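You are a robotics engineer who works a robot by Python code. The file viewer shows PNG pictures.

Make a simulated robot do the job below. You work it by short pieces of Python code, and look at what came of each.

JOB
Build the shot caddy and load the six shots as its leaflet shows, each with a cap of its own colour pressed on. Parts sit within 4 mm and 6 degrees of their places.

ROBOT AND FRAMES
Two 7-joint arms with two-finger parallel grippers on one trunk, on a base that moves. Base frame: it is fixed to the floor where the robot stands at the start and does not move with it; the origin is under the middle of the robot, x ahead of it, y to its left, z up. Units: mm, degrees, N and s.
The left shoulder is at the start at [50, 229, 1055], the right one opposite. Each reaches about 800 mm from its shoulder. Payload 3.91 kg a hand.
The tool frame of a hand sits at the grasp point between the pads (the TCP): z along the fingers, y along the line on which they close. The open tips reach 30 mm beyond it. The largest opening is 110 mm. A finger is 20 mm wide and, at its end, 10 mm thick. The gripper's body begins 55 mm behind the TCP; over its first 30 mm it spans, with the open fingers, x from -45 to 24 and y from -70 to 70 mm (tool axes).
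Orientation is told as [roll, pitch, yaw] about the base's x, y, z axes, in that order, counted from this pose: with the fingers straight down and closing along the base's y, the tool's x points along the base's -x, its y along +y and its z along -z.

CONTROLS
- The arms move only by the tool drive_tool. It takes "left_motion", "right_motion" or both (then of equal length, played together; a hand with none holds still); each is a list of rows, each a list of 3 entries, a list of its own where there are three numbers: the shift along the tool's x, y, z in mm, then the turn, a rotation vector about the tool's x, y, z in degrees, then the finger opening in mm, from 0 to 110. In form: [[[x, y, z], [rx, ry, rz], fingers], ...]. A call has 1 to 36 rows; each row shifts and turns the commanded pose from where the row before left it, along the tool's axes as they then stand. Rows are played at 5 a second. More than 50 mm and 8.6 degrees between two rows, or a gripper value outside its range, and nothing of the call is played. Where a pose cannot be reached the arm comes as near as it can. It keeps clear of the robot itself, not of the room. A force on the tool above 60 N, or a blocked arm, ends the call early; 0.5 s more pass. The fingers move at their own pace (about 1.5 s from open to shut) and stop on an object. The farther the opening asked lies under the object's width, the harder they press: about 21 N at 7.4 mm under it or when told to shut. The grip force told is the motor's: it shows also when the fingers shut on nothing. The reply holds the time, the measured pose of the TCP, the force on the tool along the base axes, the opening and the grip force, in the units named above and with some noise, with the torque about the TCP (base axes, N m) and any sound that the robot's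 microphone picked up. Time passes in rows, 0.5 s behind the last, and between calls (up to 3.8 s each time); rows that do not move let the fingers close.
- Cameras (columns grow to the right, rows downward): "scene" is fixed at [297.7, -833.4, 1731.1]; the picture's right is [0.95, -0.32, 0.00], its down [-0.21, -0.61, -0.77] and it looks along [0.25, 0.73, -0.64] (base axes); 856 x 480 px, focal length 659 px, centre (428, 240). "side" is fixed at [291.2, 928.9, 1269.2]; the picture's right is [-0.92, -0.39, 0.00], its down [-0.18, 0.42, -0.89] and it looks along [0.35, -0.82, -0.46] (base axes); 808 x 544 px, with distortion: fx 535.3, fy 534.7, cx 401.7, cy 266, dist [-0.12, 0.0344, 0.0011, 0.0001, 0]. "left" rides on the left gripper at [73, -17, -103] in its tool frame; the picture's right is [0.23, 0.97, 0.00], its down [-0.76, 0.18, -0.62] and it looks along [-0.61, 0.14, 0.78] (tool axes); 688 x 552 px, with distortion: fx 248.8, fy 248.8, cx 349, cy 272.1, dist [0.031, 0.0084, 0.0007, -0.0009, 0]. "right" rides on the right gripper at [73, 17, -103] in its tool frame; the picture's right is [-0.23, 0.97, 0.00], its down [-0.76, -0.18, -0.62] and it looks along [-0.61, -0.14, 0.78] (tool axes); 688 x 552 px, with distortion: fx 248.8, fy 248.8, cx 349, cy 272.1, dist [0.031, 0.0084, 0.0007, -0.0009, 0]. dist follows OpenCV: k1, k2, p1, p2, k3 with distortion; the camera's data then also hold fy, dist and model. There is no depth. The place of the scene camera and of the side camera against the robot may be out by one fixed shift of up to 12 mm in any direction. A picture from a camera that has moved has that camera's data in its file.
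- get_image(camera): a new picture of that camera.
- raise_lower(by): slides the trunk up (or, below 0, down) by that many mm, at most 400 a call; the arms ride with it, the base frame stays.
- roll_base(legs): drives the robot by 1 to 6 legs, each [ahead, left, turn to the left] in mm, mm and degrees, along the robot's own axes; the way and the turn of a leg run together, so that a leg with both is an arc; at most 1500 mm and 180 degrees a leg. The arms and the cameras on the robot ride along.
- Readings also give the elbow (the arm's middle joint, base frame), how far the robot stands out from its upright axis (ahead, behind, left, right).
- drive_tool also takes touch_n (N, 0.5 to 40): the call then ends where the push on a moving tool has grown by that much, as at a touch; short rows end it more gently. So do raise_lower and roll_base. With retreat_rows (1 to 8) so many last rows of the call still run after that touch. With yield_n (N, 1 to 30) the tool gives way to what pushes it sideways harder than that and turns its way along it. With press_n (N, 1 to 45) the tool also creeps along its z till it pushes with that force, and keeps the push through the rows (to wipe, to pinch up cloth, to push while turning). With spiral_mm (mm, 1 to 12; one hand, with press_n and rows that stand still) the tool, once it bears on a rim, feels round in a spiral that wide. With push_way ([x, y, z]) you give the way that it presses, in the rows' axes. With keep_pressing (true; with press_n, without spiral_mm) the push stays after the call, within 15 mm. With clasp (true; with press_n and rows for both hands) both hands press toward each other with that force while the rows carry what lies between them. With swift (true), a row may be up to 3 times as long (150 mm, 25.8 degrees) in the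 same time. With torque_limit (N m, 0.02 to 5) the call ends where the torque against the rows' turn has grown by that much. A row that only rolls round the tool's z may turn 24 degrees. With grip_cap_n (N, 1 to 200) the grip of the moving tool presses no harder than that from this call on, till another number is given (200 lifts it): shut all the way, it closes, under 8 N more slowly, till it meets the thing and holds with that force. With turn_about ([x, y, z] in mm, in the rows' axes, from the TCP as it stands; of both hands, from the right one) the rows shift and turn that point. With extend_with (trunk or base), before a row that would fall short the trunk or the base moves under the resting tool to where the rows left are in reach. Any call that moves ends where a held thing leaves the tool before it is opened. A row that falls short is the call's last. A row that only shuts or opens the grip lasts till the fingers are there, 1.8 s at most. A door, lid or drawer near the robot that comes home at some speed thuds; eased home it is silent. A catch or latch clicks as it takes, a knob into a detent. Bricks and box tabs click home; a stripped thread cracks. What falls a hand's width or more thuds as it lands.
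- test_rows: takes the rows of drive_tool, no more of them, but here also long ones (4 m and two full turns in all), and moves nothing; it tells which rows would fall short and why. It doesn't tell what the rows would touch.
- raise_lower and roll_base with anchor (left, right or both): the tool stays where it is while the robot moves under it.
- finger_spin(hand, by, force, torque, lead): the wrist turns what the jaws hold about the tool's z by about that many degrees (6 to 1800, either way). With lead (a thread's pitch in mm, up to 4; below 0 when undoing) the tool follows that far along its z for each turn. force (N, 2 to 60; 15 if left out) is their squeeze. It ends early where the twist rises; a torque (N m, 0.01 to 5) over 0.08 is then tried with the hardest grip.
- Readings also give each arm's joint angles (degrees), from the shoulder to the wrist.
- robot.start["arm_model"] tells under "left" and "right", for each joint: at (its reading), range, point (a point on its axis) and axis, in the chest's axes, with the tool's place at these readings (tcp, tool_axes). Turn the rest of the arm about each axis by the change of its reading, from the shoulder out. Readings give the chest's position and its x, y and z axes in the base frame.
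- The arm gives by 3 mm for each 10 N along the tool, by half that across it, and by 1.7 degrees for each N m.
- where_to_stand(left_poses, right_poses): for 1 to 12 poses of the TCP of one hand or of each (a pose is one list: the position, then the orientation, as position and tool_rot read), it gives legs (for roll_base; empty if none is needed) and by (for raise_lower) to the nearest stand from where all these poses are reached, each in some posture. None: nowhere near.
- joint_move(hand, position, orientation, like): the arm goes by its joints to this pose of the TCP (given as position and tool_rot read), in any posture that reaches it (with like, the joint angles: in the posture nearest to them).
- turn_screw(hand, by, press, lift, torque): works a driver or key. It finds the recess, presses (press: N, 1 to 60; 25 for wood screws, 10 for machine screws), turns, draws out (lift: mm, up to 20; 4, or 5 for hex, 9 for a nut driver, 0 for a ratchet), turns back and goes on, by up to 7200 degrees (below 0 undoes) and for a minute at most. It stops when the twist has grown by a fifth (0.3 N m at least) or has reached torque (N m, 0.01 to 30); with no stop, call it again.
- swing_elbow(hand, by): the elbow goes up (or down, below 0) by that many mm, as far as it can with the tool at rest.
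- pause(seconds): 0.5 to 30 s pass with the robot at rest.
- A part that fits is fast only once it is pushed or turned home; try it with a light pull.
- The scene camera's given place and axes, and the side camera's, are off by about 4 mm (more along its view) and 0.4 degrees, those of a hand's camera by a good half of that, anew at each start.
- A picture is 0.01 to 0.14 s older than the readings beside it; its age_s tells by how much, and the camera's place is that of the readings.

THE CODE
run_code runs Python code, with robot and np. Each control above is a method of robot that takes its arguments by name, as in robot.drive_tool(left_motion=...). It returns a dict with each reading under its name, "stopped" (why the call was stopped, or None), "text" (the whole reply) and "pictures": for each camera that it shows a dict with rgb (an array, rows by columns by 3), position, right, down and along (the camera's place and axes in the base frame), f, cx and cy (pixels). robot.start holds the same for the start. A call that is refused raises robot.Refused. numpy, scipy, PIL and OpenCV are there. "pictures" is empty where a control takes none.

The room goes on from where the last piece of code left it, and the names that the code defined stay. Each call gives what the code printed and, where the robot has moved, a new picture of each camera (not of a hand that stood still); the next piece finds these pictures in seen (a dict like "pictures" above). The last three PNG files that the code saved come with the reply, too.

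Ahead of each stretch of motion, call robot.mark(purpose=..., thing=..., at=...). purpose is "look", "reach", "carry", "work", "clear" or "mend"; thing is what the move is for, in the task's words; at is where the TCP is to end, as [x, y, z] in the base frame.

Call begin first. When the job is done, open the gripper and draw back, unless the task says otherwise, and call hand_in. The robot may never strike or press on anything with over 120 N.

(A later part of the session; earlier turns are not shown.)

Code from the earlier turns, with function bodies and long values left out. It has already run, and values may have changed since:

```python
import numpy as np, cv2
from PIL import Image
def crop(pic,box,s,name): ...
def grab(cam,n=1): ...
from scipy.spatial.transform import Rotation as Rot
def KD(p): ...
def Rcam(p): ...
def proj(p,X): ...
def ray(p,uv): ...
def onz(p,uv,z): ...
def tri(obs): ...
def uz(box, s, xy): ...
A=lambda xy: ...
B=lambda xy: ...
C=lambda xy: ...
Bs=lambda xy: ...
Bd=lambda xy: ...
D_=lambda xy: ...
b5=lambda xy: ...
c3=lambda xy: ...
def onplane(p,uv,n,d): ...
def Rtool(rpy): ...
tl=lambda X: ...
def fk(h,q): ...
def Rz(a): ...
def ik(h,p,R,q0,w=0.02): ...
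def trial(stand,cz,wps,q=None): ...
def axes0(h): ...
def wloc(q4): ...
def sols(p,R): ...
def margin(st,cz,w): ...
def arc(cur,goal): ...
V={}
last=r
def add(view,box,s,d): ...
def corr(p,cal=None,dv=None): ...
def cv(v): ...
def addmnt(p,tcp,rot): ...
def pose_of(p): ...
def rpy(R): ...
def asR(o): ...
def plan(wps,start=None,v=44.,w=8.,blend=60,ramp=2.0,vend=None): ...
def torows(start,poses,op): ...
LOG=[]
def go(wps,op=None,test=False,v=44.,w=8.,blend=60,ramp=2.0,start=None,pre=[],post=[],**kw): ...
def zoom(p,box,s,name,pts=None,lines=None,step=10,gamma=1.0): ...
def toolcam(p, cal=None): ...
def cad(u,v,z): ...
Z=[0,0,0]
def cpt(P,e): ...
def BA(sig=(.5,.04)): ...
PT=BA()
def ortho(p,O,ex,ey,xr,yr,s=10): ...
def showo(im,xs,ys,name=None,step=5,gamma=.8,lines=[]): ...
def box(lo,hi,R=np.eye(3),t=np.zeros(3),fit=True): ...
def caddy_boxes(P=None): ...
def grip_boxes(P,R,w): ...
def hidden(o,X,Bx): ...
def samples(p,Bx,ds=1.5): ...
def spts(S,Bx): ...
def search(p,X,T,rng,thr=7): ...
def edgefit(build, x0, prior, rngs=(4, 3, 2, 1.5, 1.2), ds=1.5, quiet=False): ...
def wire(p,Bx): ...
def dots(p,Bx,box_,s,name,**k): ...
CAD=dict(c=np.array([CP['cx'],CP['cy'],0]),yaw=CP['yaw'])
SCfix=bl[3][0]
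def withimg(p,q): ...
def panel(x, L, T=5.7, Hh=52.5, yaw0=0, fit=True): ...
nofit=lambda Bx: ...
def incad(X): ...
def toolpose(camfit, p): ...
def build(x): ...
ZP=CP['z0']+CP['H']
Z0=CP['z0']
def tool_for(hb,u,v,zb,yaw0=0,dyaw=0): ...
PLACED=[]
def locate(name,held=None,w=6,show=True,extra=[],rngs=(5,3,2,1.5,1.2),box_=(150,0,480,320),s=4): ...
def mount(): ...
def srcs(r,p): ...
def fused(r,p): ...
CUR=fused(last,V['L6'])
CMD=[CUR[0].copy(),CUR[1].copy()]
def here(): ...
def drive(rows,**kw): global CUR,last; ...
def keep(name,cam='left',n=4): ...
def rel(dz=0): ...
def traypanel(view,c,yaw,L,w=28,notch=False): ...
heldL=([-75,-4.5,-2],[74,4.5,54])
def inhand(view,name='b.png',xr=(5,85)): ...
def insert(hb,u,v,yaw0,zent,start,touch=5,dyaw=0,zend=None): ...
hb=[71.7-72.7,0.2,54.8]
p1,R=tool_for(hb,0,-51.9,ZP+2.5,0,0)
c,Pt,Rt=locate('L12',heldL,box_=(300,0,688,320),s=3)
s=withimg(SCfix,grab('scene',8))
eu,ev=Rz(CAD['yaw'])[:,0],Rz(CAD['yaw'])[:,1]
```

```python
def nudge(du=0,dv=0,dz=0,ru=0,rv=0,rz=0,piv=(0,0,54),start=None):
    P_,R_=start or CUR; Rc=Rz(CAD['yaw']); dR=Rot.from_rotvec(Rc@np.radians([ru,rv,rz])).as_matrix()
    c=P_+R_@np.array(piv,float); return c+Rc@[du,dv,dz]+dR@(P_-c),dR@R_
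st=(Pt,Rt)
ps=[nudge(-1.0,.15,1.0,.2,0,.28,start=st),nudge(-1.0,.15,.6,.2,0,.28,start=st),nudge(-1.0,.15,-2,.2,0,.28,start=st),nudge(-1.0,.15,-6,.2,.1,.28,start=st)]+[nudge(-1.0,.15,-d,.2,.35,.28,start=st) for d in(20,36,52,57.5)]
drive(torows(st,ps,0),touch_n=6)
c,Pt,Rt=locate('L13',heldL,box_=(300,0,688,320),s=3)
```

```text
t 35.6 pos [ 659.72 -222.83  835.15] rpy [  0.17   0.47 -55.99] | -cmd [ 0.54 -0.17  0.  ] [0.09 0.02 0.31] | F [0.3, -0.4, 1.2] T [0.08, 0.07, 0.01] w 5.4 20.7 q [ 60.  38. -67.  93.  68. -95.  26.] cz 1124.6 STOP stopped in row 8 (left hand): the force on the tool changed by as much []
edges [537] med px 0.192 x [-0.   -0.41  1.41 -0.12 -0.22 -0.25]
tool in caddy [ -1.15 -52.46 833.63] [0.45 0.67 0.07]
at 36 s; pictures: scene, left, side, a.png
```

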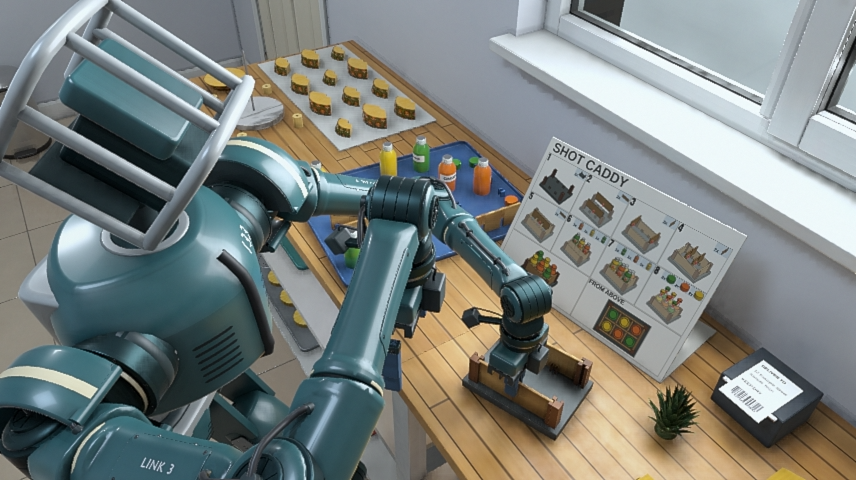

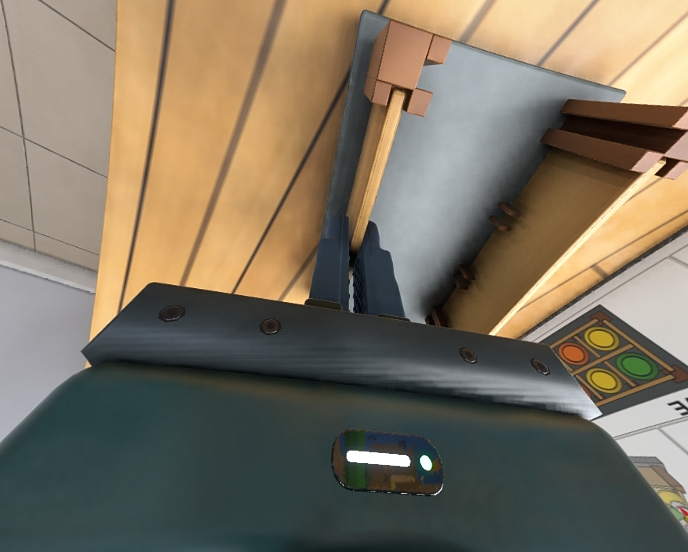

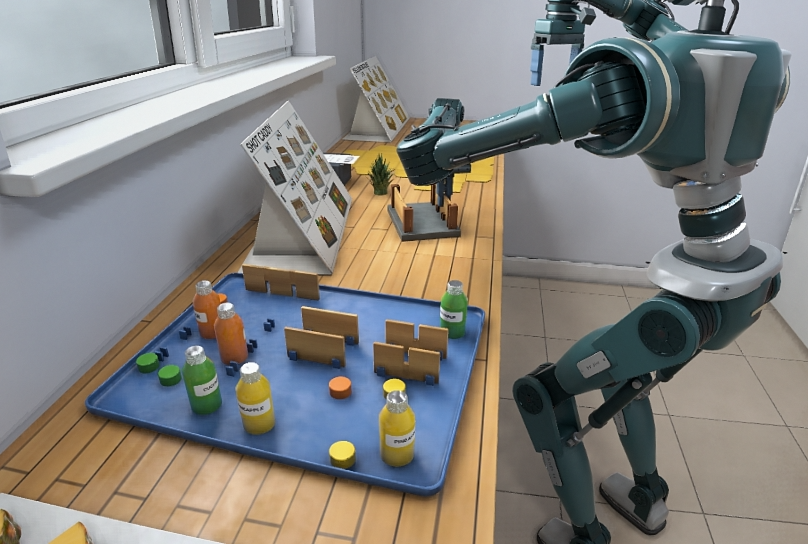

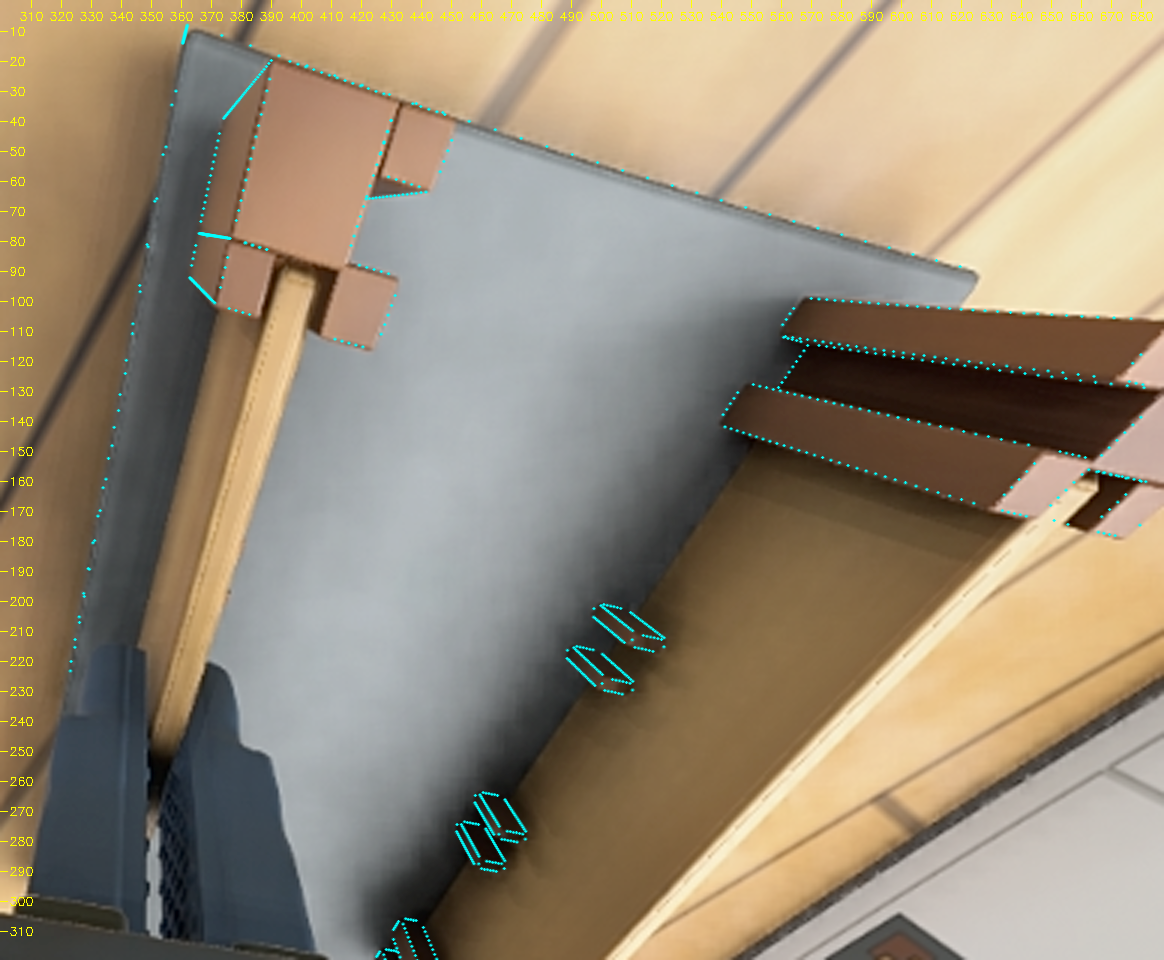

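```python
PLACED[:]=[panel([0,s*51.9,Z0,0,0,0],145.2,5.8,53,fit=False) for s in(-1,1)]
def release(thing,op=20,up=45):
    robot.mark(purpose='clear',thing=thing,at=list(rel(up)))
    return go([(rel(up),None)],pre=[[Z,Z,op]],op=op,ramp=1,v=30)
release('long wall')
S2=(PT['S2_lo']+PT['S2_hi'])/2; print(S2)
robot.mark(purpose='reach',thing='short wall',at=[S2[0],S2[1],820])
go([(rel(25),None,25),((640,100,920),-18,150),((S2[0],S2[1]-15,895),7,25),((S2[0],S2[1],868),8.1)],op=26)
keep('L14')
def traypanel(view,c,yaw,L,w=26):
    p=cv(view); P_,R_=CUR; occ=grip_boxes(P_,R_,w)
    def build(x): return [(p,[box([-x[4]/2,-2.8,0],[x[4]/2,2.8,53],Rz(x[3]),x[:3])]+occ)]
    x=edgefit(build,[c[0],c[1],766,yaw,L],np.array([3,3,.3,2,1]),ds=1.,rngs=(5,3,2,1.5,1.2))
    dots(*build(x)[0],(280,60,450,320),4,'a.png')
    showo(*ortho(p,x[:3]+[0,0,52.5],Rz(x[3])[:,0],Rz(x[3])[:,1],(-L/2-8,L/2+8),(-12,12),9),'b.png',step=5)
    return x
xa=traypanel('L14',S2,8.1,94.5)
```

```text
t 37.1 pos [ 659.63 -223.1   880.32] rpy [  0.13   0.44 -55.96] | -cmd [ 0.39 -0.5   0.17] [ 0.05 -0.01  0.34] | F [-0.4, 0.1, 0.3] T [-0.03, -0.03, -0.01] w 20.3 0.1 q [  64.   38.  -64.   96.   71. -101.   27.] cz 1124.7  []
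[663.47 318.47 819.49]
t 40.7 pos [664.95 321.11 867.43] rpy [-0.2   0.41  7.83] | -cmd [-1.36  2.18 -0.23] [-0.19  0.36  0.08] | F [0.2, 0.0, 0.1] T [-0.04, 0.0, 0.05] w 26.2 0.1 q [ 48. 114. -82.  92. 108. -60.  14.] cz 1124.5  []
edges [173] med px 0.20800000000000002 x [662.92 318.54 765.96   8.11  92.87]
at 41 s; pictures: scene, left, side, a.png, b.png
```

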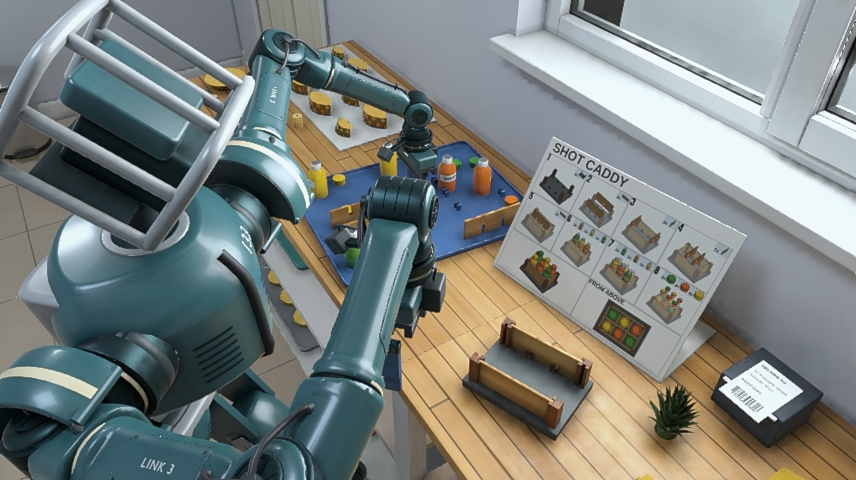

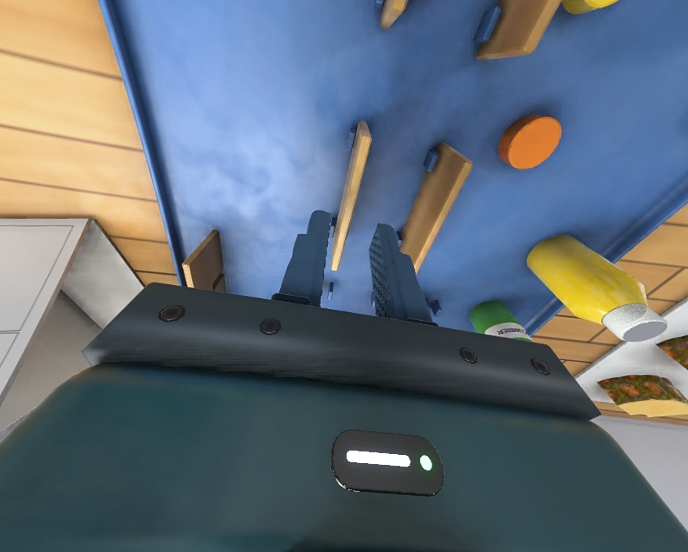

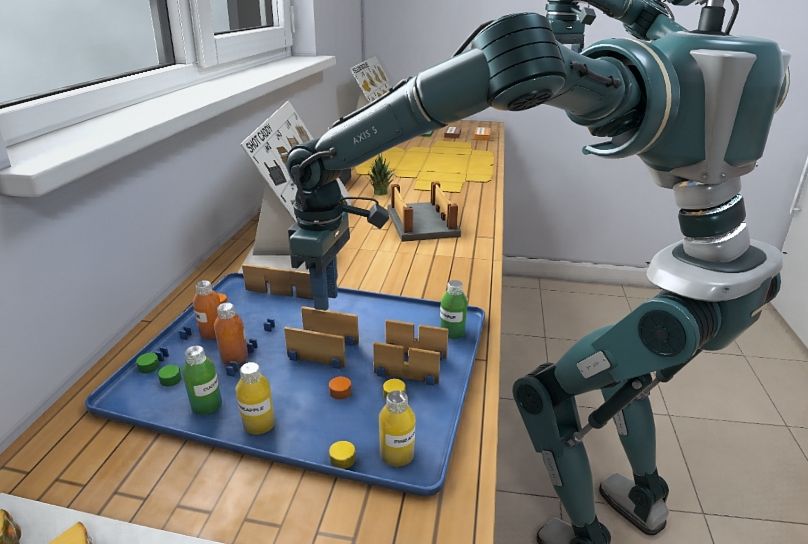

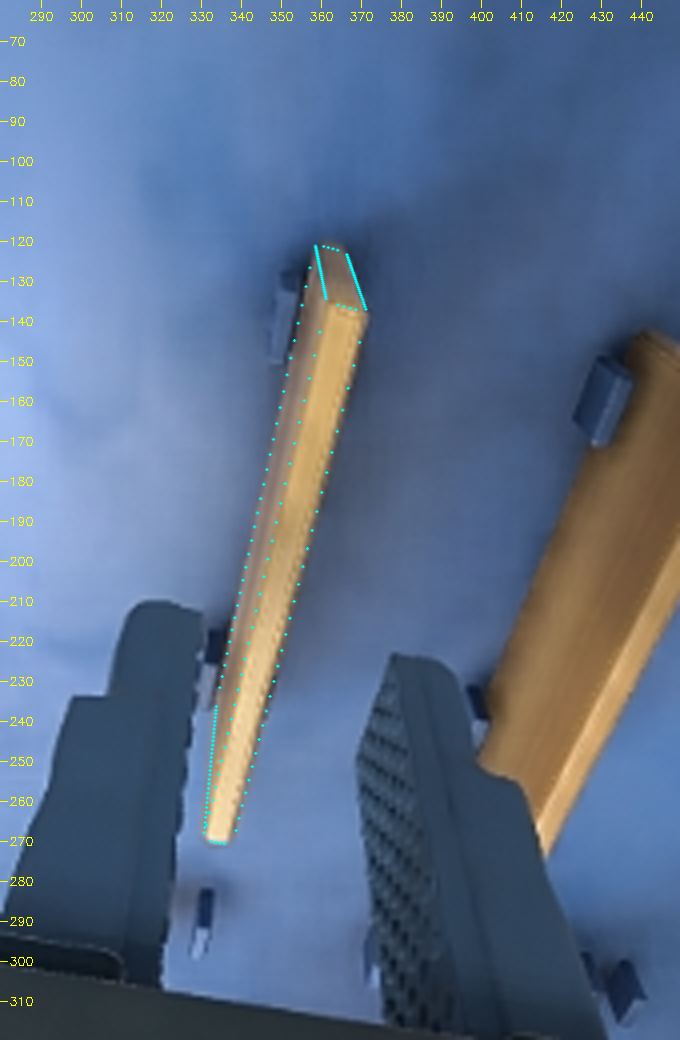

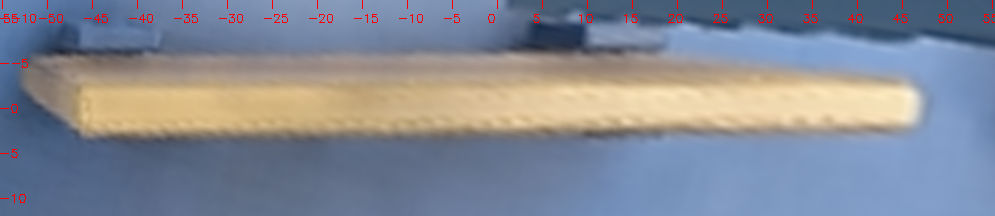

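```python
CMD[1]=Rz(.17)@CMD[1]; CMD[0]=CMD[0]+[-1.5,.2,0]
def here(): return CMD[0].copy(),CMD[1].copy()
def rel(dz=0): return CMD[0]+[0,0,dz]
YS=CAD['yaw']+90
robot.mark(purpose='reach',thing='short wall',at=[xa[0],xa[1],820])
go([((xa[0],xa[1],820),xa[3])],op=26,v=25,post=[[Z,Z,0]])
assert 2<last['left_gripper_width']<8
robot.mark(purpose='carry',thing='short wall',at=list(cad(78,0,833)))
go([(rel(100),None,45),((650,80,935),20,150),(cad(78,0,935),YS,28),(cad(78,0,ZP+54.5+8),YS)],op=0,post=[[Z,Z,0]]*2)
heldS=([-49,-4.5,-1],[49,4.5,56])
c,Pt,Rt=locate('L15',heldS,box_=(300,20,640,320))
def inhand(view,name='b.png',xr=(5,85),zs=(1.5,54.5)):
    t=toolcam(V[view])
    Image.fromarray(np.vstack([showo(*ortho(t,[0,0,z],[1,0,0],[0,1,0],xr,(-12,12),18),step=2) for z in zs])).save(name)
inhand('L15',xr=(-5,70))
```

```text
t 42.6 pos [663.81 318.98 819.  ] rpy [-0.13  0.05  8.01] | -cmd [ 0.89  0.44 -1.  ] [-0.13  0.06 -0.11] | F [-0.2, -1.3, 0.4] T [-0.08, 0.02, -0.07] w 5.5 20.5 q [ 47. 110. -87.  90. 108. -53.  14.] cz 1124.5  []
t 46.7 pos [ 747.56 -257.42  895.04] rpy [-0.02 -0.16 33.63] | -cmd [-0.41  1.73 -1.47] [-0.02 -0.16 -0.25] | F [-0.5, -0.2, -0.7] T [-0.01, -0.02, 0.01] w 5.3 21.0 q [ 72.  28. -64.  67.  68. -99. 100.] cz 1124.6  []
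edges [1021] med px 0.2 x [-3.41 -1.19  0.92  0.26 -0.25 -0.21]
tool in caddy [ 79.08   1.36 893.93] [ 0.36 -0.34 89.74]
at 47 s; pictures: scene, left, side, a.png, b.png
```

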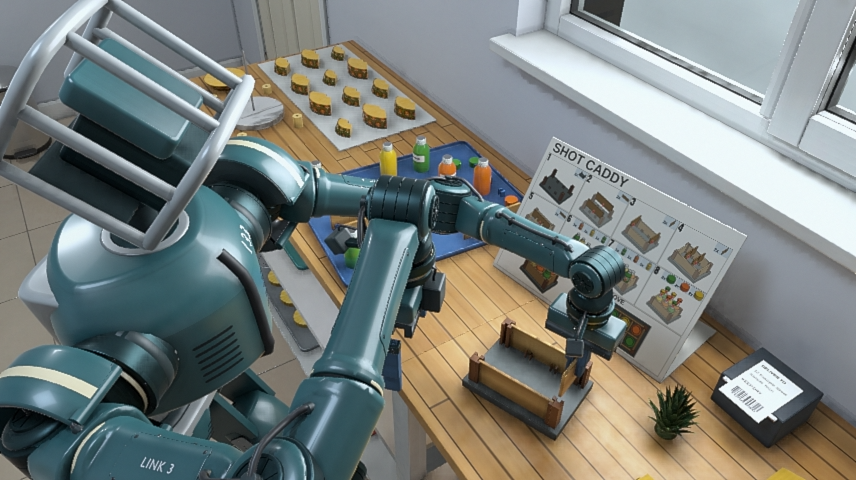

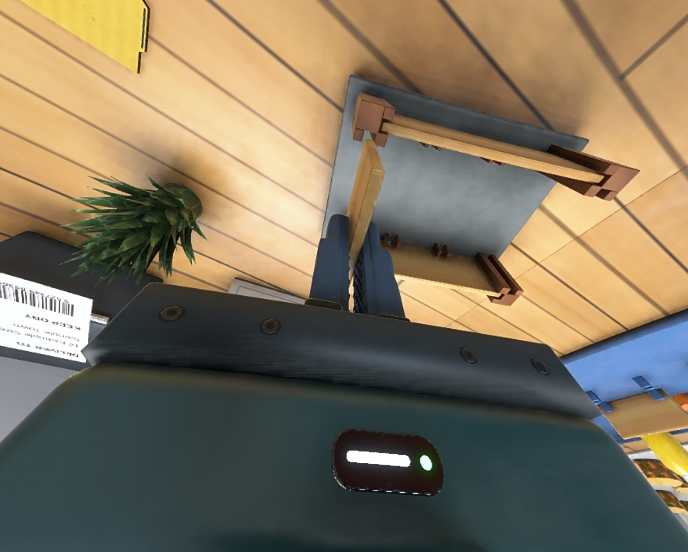

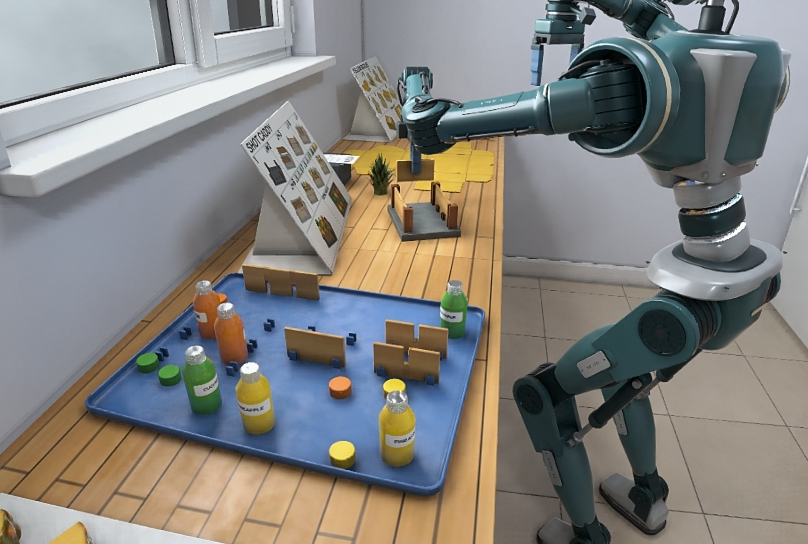

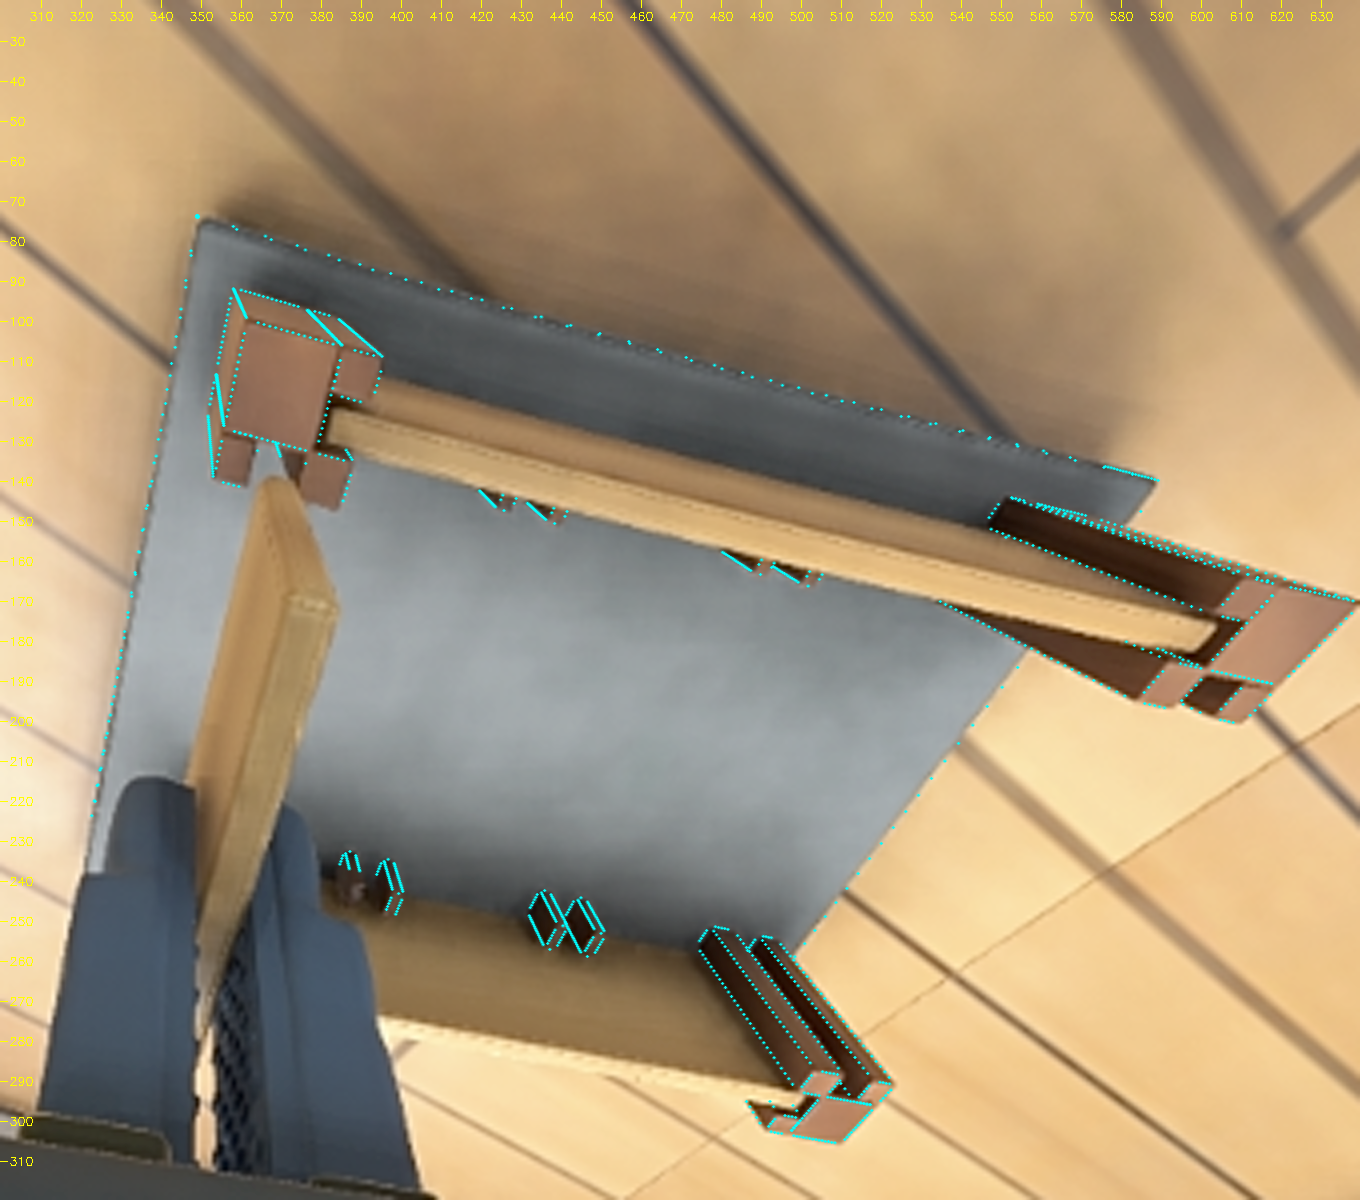

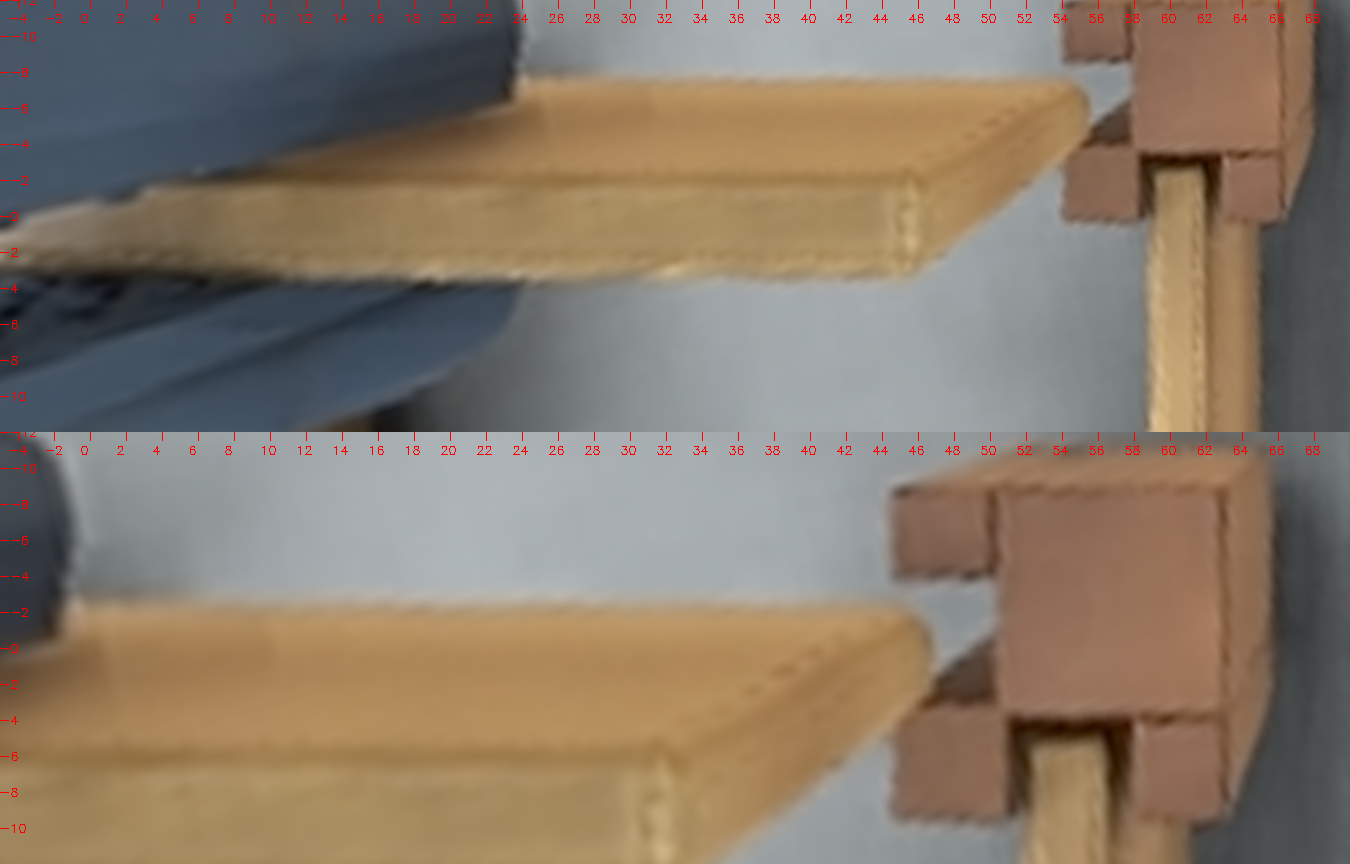

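```python
hb=[0.1,0.3,53.3]
def ends(hb,L): return incad([Pt+Rt@(np.array(hb)+[d,0,0]) for d in(L/2,0,-L/2)])
def align(hb,L,u,v,yaw0,zb,g=1.,gy=.7):
    e=ends(hb,L); dy=yaw0-rpy(Rz(-CAD['yaw'])@Rt)[2]; print('ends',e,'dyaw',round(dy,2))
    return dict(du=g*(u-e[1,0]),dv=g*(v-e[1,1]),dz=zb-e[1,2],rz=gy*dy,piv=hb)
def stepdown(a,extra=[],**kw):
    st=here(); dz=a['dz']
    ps=[nudge(**dict(a,dz=dz*.3),start=st),nudge(**a,start=st)]+[nudge(**dict(a,dz=dz-d),start=st) for d in extra]
    return drive(torows(st,ps,0),**kw)
stepdown(align(hb,93.4,78,0,90,ZP+2.5))
c,Pt,Rt=locate('L16',heldS,show=False); print(ends(hb,93.4))
inhand('L16',xr=(-5,70),zs=(0.3,53.3))
```

```text
ends [[ 78.24 -45.12 840.35]
 [ 78.45   1.58 840.63]
 [ 78.67  48.28 840.91]] dyaw 0.26
t 47.5 pos [ 745.81 -258.33  890.92] rpy [ 0.01 -0.08 34.14] | -cmd [-0.6   1.33 -1.45] [ 0.01 -0.08  0.08] | F [-0.2, -0.2, 0.3] T [0.01, 0.0, 0.0] w 5.3 20.6 q [ 71.  28. -64.  68.  68. -98. 101.] cz 1124.6  []
edges [980] med px 0.2 x [-2.59 -0.71  1.33  0.26 -0.09 -0.1 ]
tool in caddy [ 78.27  -0.08 889.78] [ 0.2  -0.3  90.24]
[[ 77.98 -46.6  836.24]
 [ 77.78   0.09 836.48]
 [ 77.59  46.79 836.72]]
at 48 s; pictures: scene, left, side, b.png
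```

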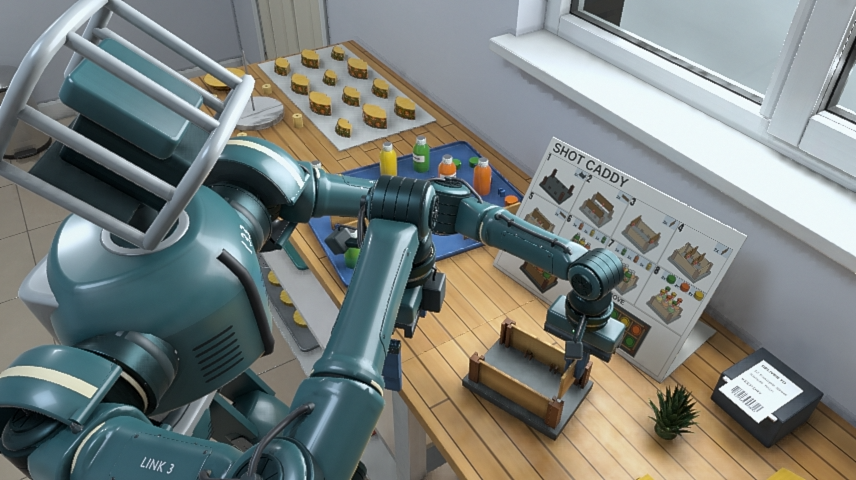

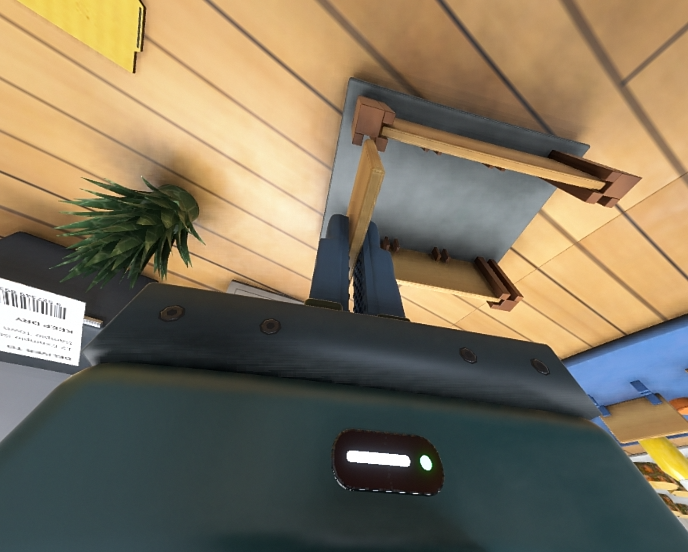

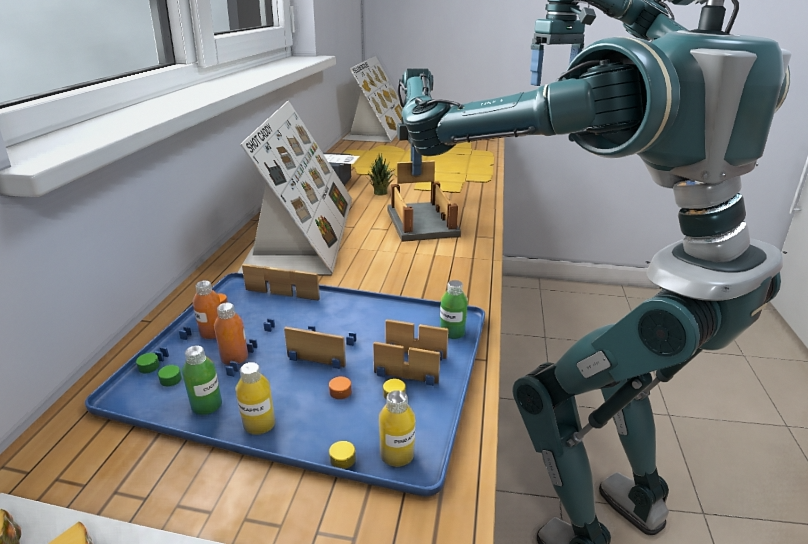

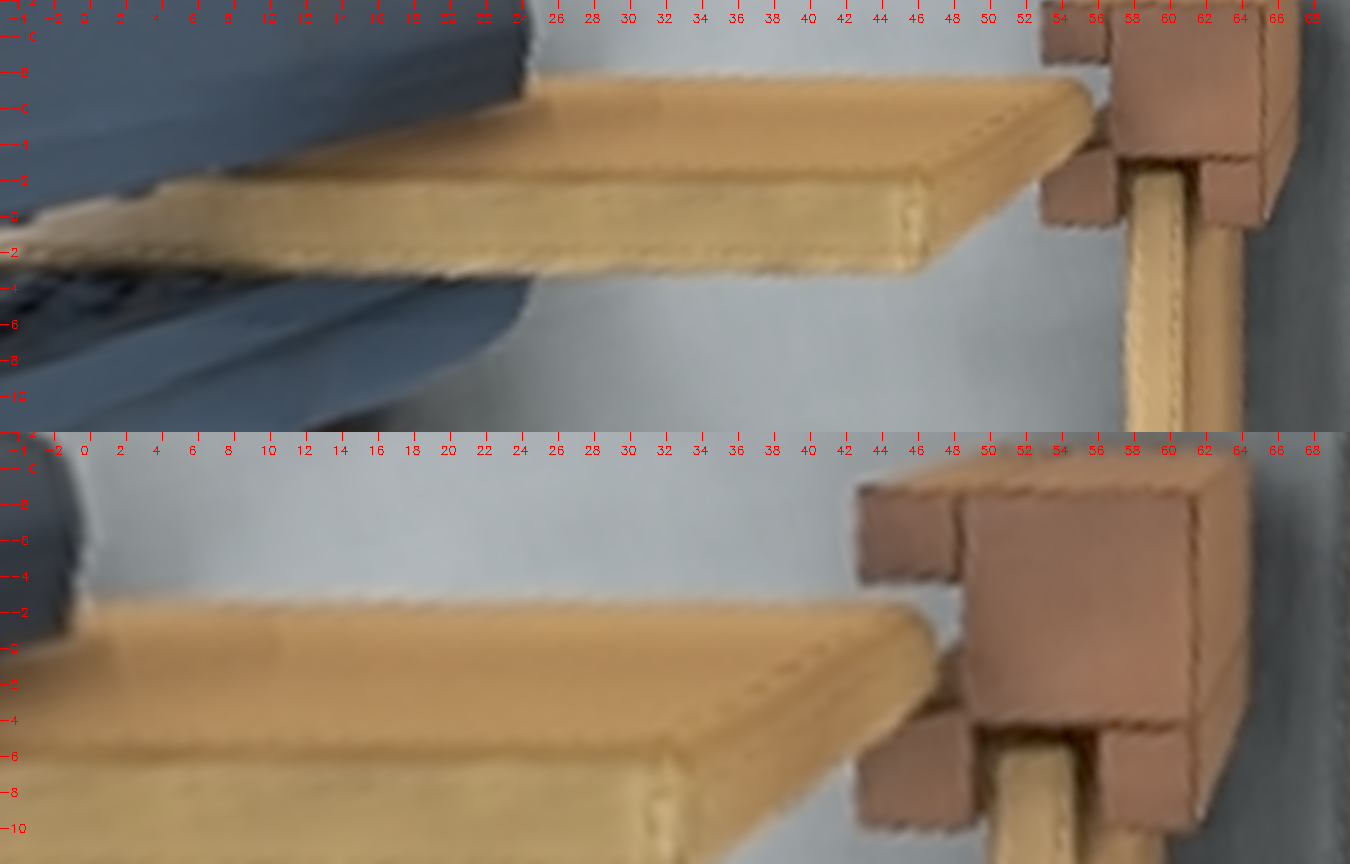

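```python
def slide(a,depth,touch=6):
    n=int(np.ceil((depth-8)/16)); ex=[3]+list(np.linspace(3,depth-4,n+1)[1:])+[depth+1.5]
    return stepdown(a,ex,touch_n=touch)
slide(align(hb,93.4,78,-.3,90,ZP+1,gy=.3),ZP+1-Z0)
c,Pt,Rt=locate('L17',heldS,box_=(300,20,688,320),s=3); print(ends(hb,93.4))
```

```text
ends [[ 77.98 -46.6  836.24]
 [ 77.78   0.09 836.48]
 [ 77.59  46.79 836.72]] dyaw -0.24
t 50.8 pos [ 746.39 -259.15  831.7 ] rpy [ 0.04 -0.1  34.09] | -cmd [ 0.19  0.91 -0.71] [ 0.04 -0.1   0.1 ] | F [0.3, 1.1, -1.1] T [0.0, 0.01, 0.03] w 5.3 21.1 q [ 66.  27. -65.  64.  65. -92.  99.] cz 1124.6  []
edges [703] med px 0.18400000000000002 x [-1.66  0.47  0.59 -0.01 -0.02 -0.12]
tool in caddy [ 78.52  -0.24 831.52] [ 0.12 -0.07 90.13]
[[ 78.21 -46.98 778.16]
 [ 78.11  -0.28 778.22]
 [ 78.    46.42 778.27]]
at 51 s; pictures: scene, left, side, a.png
```

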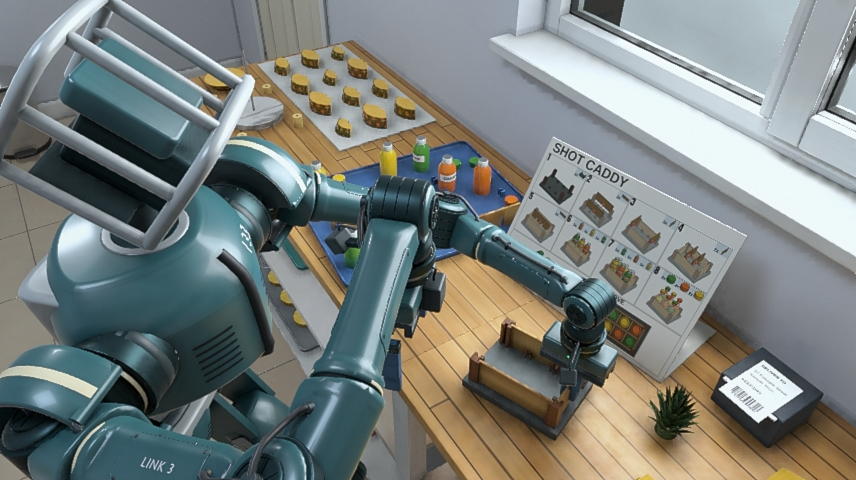

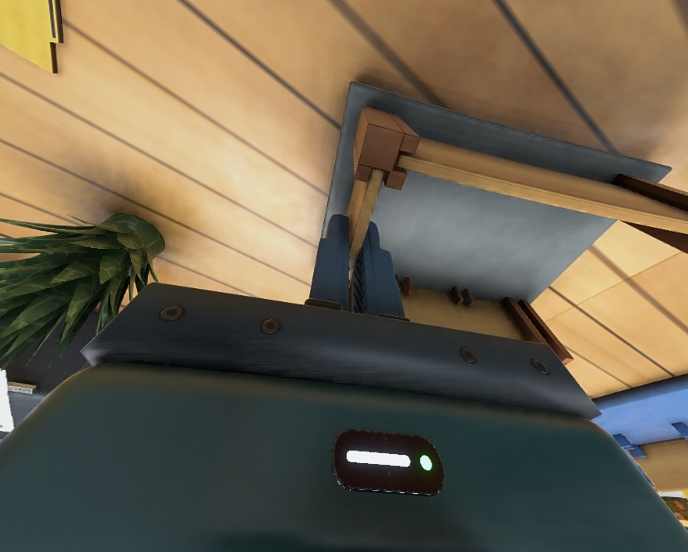

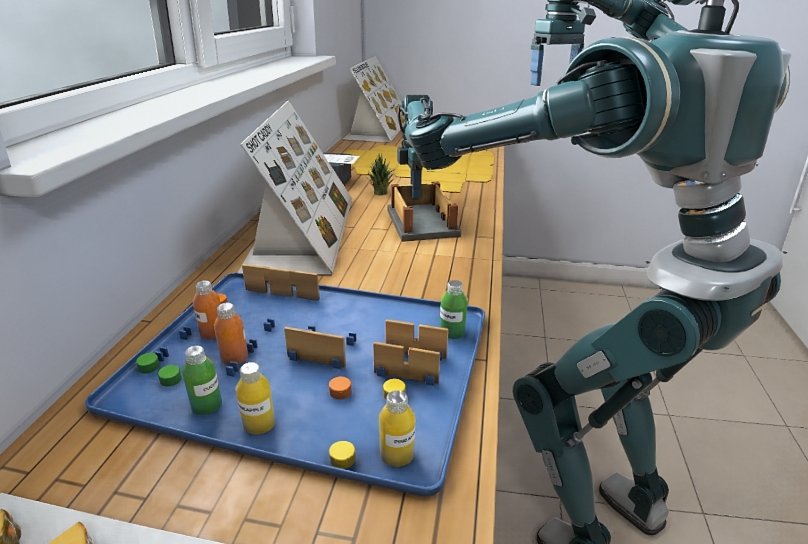

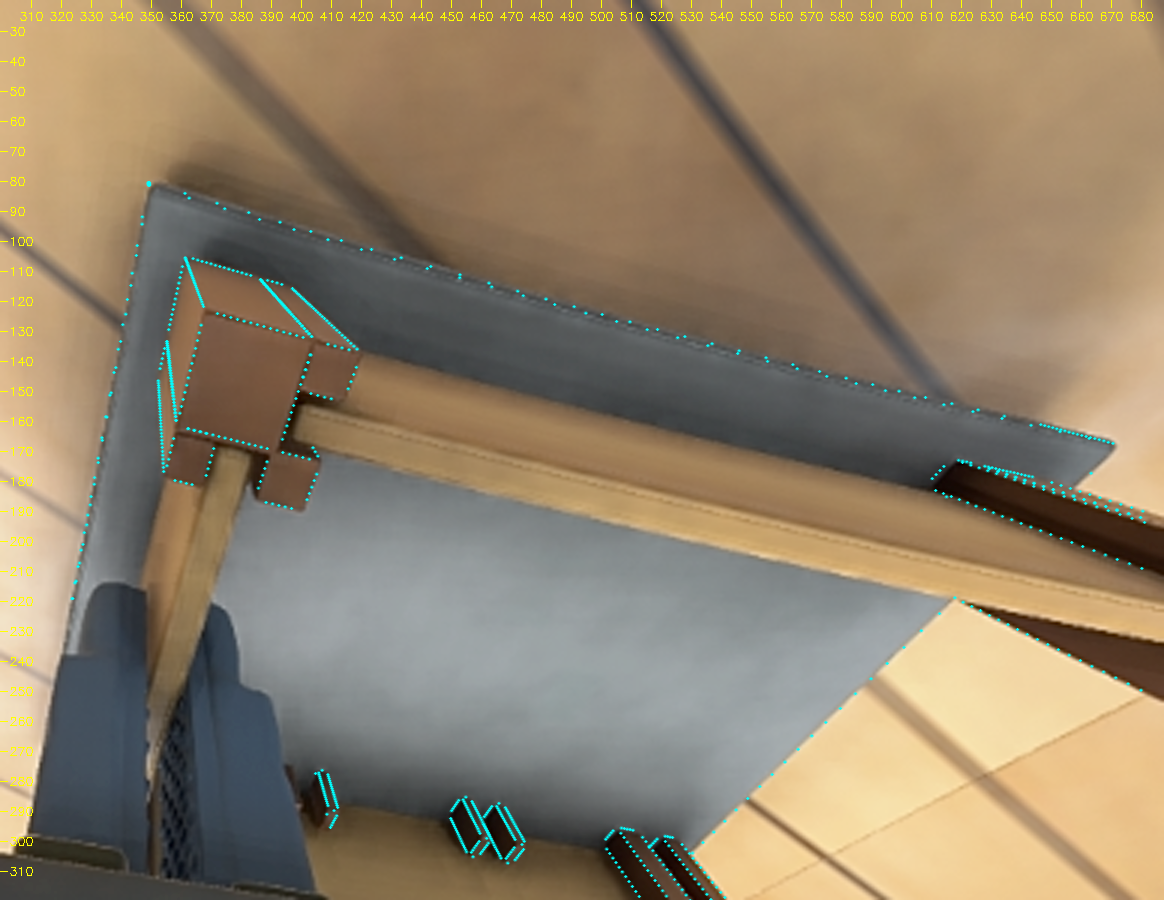

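```python
PLACED.append(panel([78,0,Z0,0,0,0],93.4,5.8,53,yaw0=90,fit=False))
release('short wall')
def pan(n):
    d=PT[n+'_hi']-PT[n+'_lo']; return (PT[n+'_hi']+PT[n+'_lo'])/2,np.degrees(np.arctan2(d[1],d[0]))
S1,ya=pan('S1'); S1=S1+[-.5,0,0]; print(S1,ya)
robot.mark(purpose='reach',thing='short wall',at=[S1[0],S1[1],820])
go([(rel(25),None,25),((640,100,920),18,150),((S1[0],S1[1],900),ya,30),((S1[0],S1[1],820),ya)],op=26,ramp=2.5,post=[[Z,Z,26],[Z,Z,0]])
assert 2<last['left_gripper_width']<8
robot.mark(purpose='carry',thing='short wall',at=list(cad(-78,0,833)))
go([(rel(100),None,45),((645,120,935),20,150),(cad(-78,0,935),YS,28),(cad(-78,0,ZP+54.5+8),YS)],op=0,post=[[Z,Z,0]]*2)
c,Pt,Rt=locate('L18',heldS,box_=(100,20,440,320))
inhand('L18',xr=(-5,70),zs=(0.3,53.3))
```

```text
t 52.3 pos [ 744.97 -258.51  877.15] rpy [-0.04 -0.05 34.11] | -cmd [-1.23  1.54 -0.27] [-0.04 -0.05  0.12] | F [-1.1, -0.7, -0.8] T [0.01, 0.04, -0.02] w 20.1 0.1 q [ 70.  28. -65.  67.  68. -97. 101.] cz 1123.5  []
[655.01 377.6  819.99] 8.173252029270854
t 57.4 pos [655.13 378.44 817.93] rpy [ 0.07 -0.06  8.32] | -cmd [ 0.14  0.85 -2.07] [ 0.07 -0.06  0.14] | F [0.1, -0.1, -0.1] T [0.04, 0.04, -0.01] w 5.4 20.6 q [ 56. 111. -97.  80. 112. -55.   3.] cz 1123.5  []
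t 61.3 pos [ 660.32 -128.19  895.13] rpy [-0.16  0.05 33.77] | -cmd [-0.71  1.44 -1.37] [-0.15  0.05 -0.11] | F [1.0, 0.0, -0.1] T [0.02, -0.01, 0.03] w 5.2 21.1 q [  57.   55.  -56.  109.   74. -101.  113.] cz 1126.6  []
edges [665] med px 0.128 x [-1.96 -0.01  0.76  0.18 -0.06  0.05]
tool in caddy [-77.99   1.4  894.77] [-0.09 -0.12 89.97]
at 61 s; pictures: scene, left, side, a.png, b.png
```

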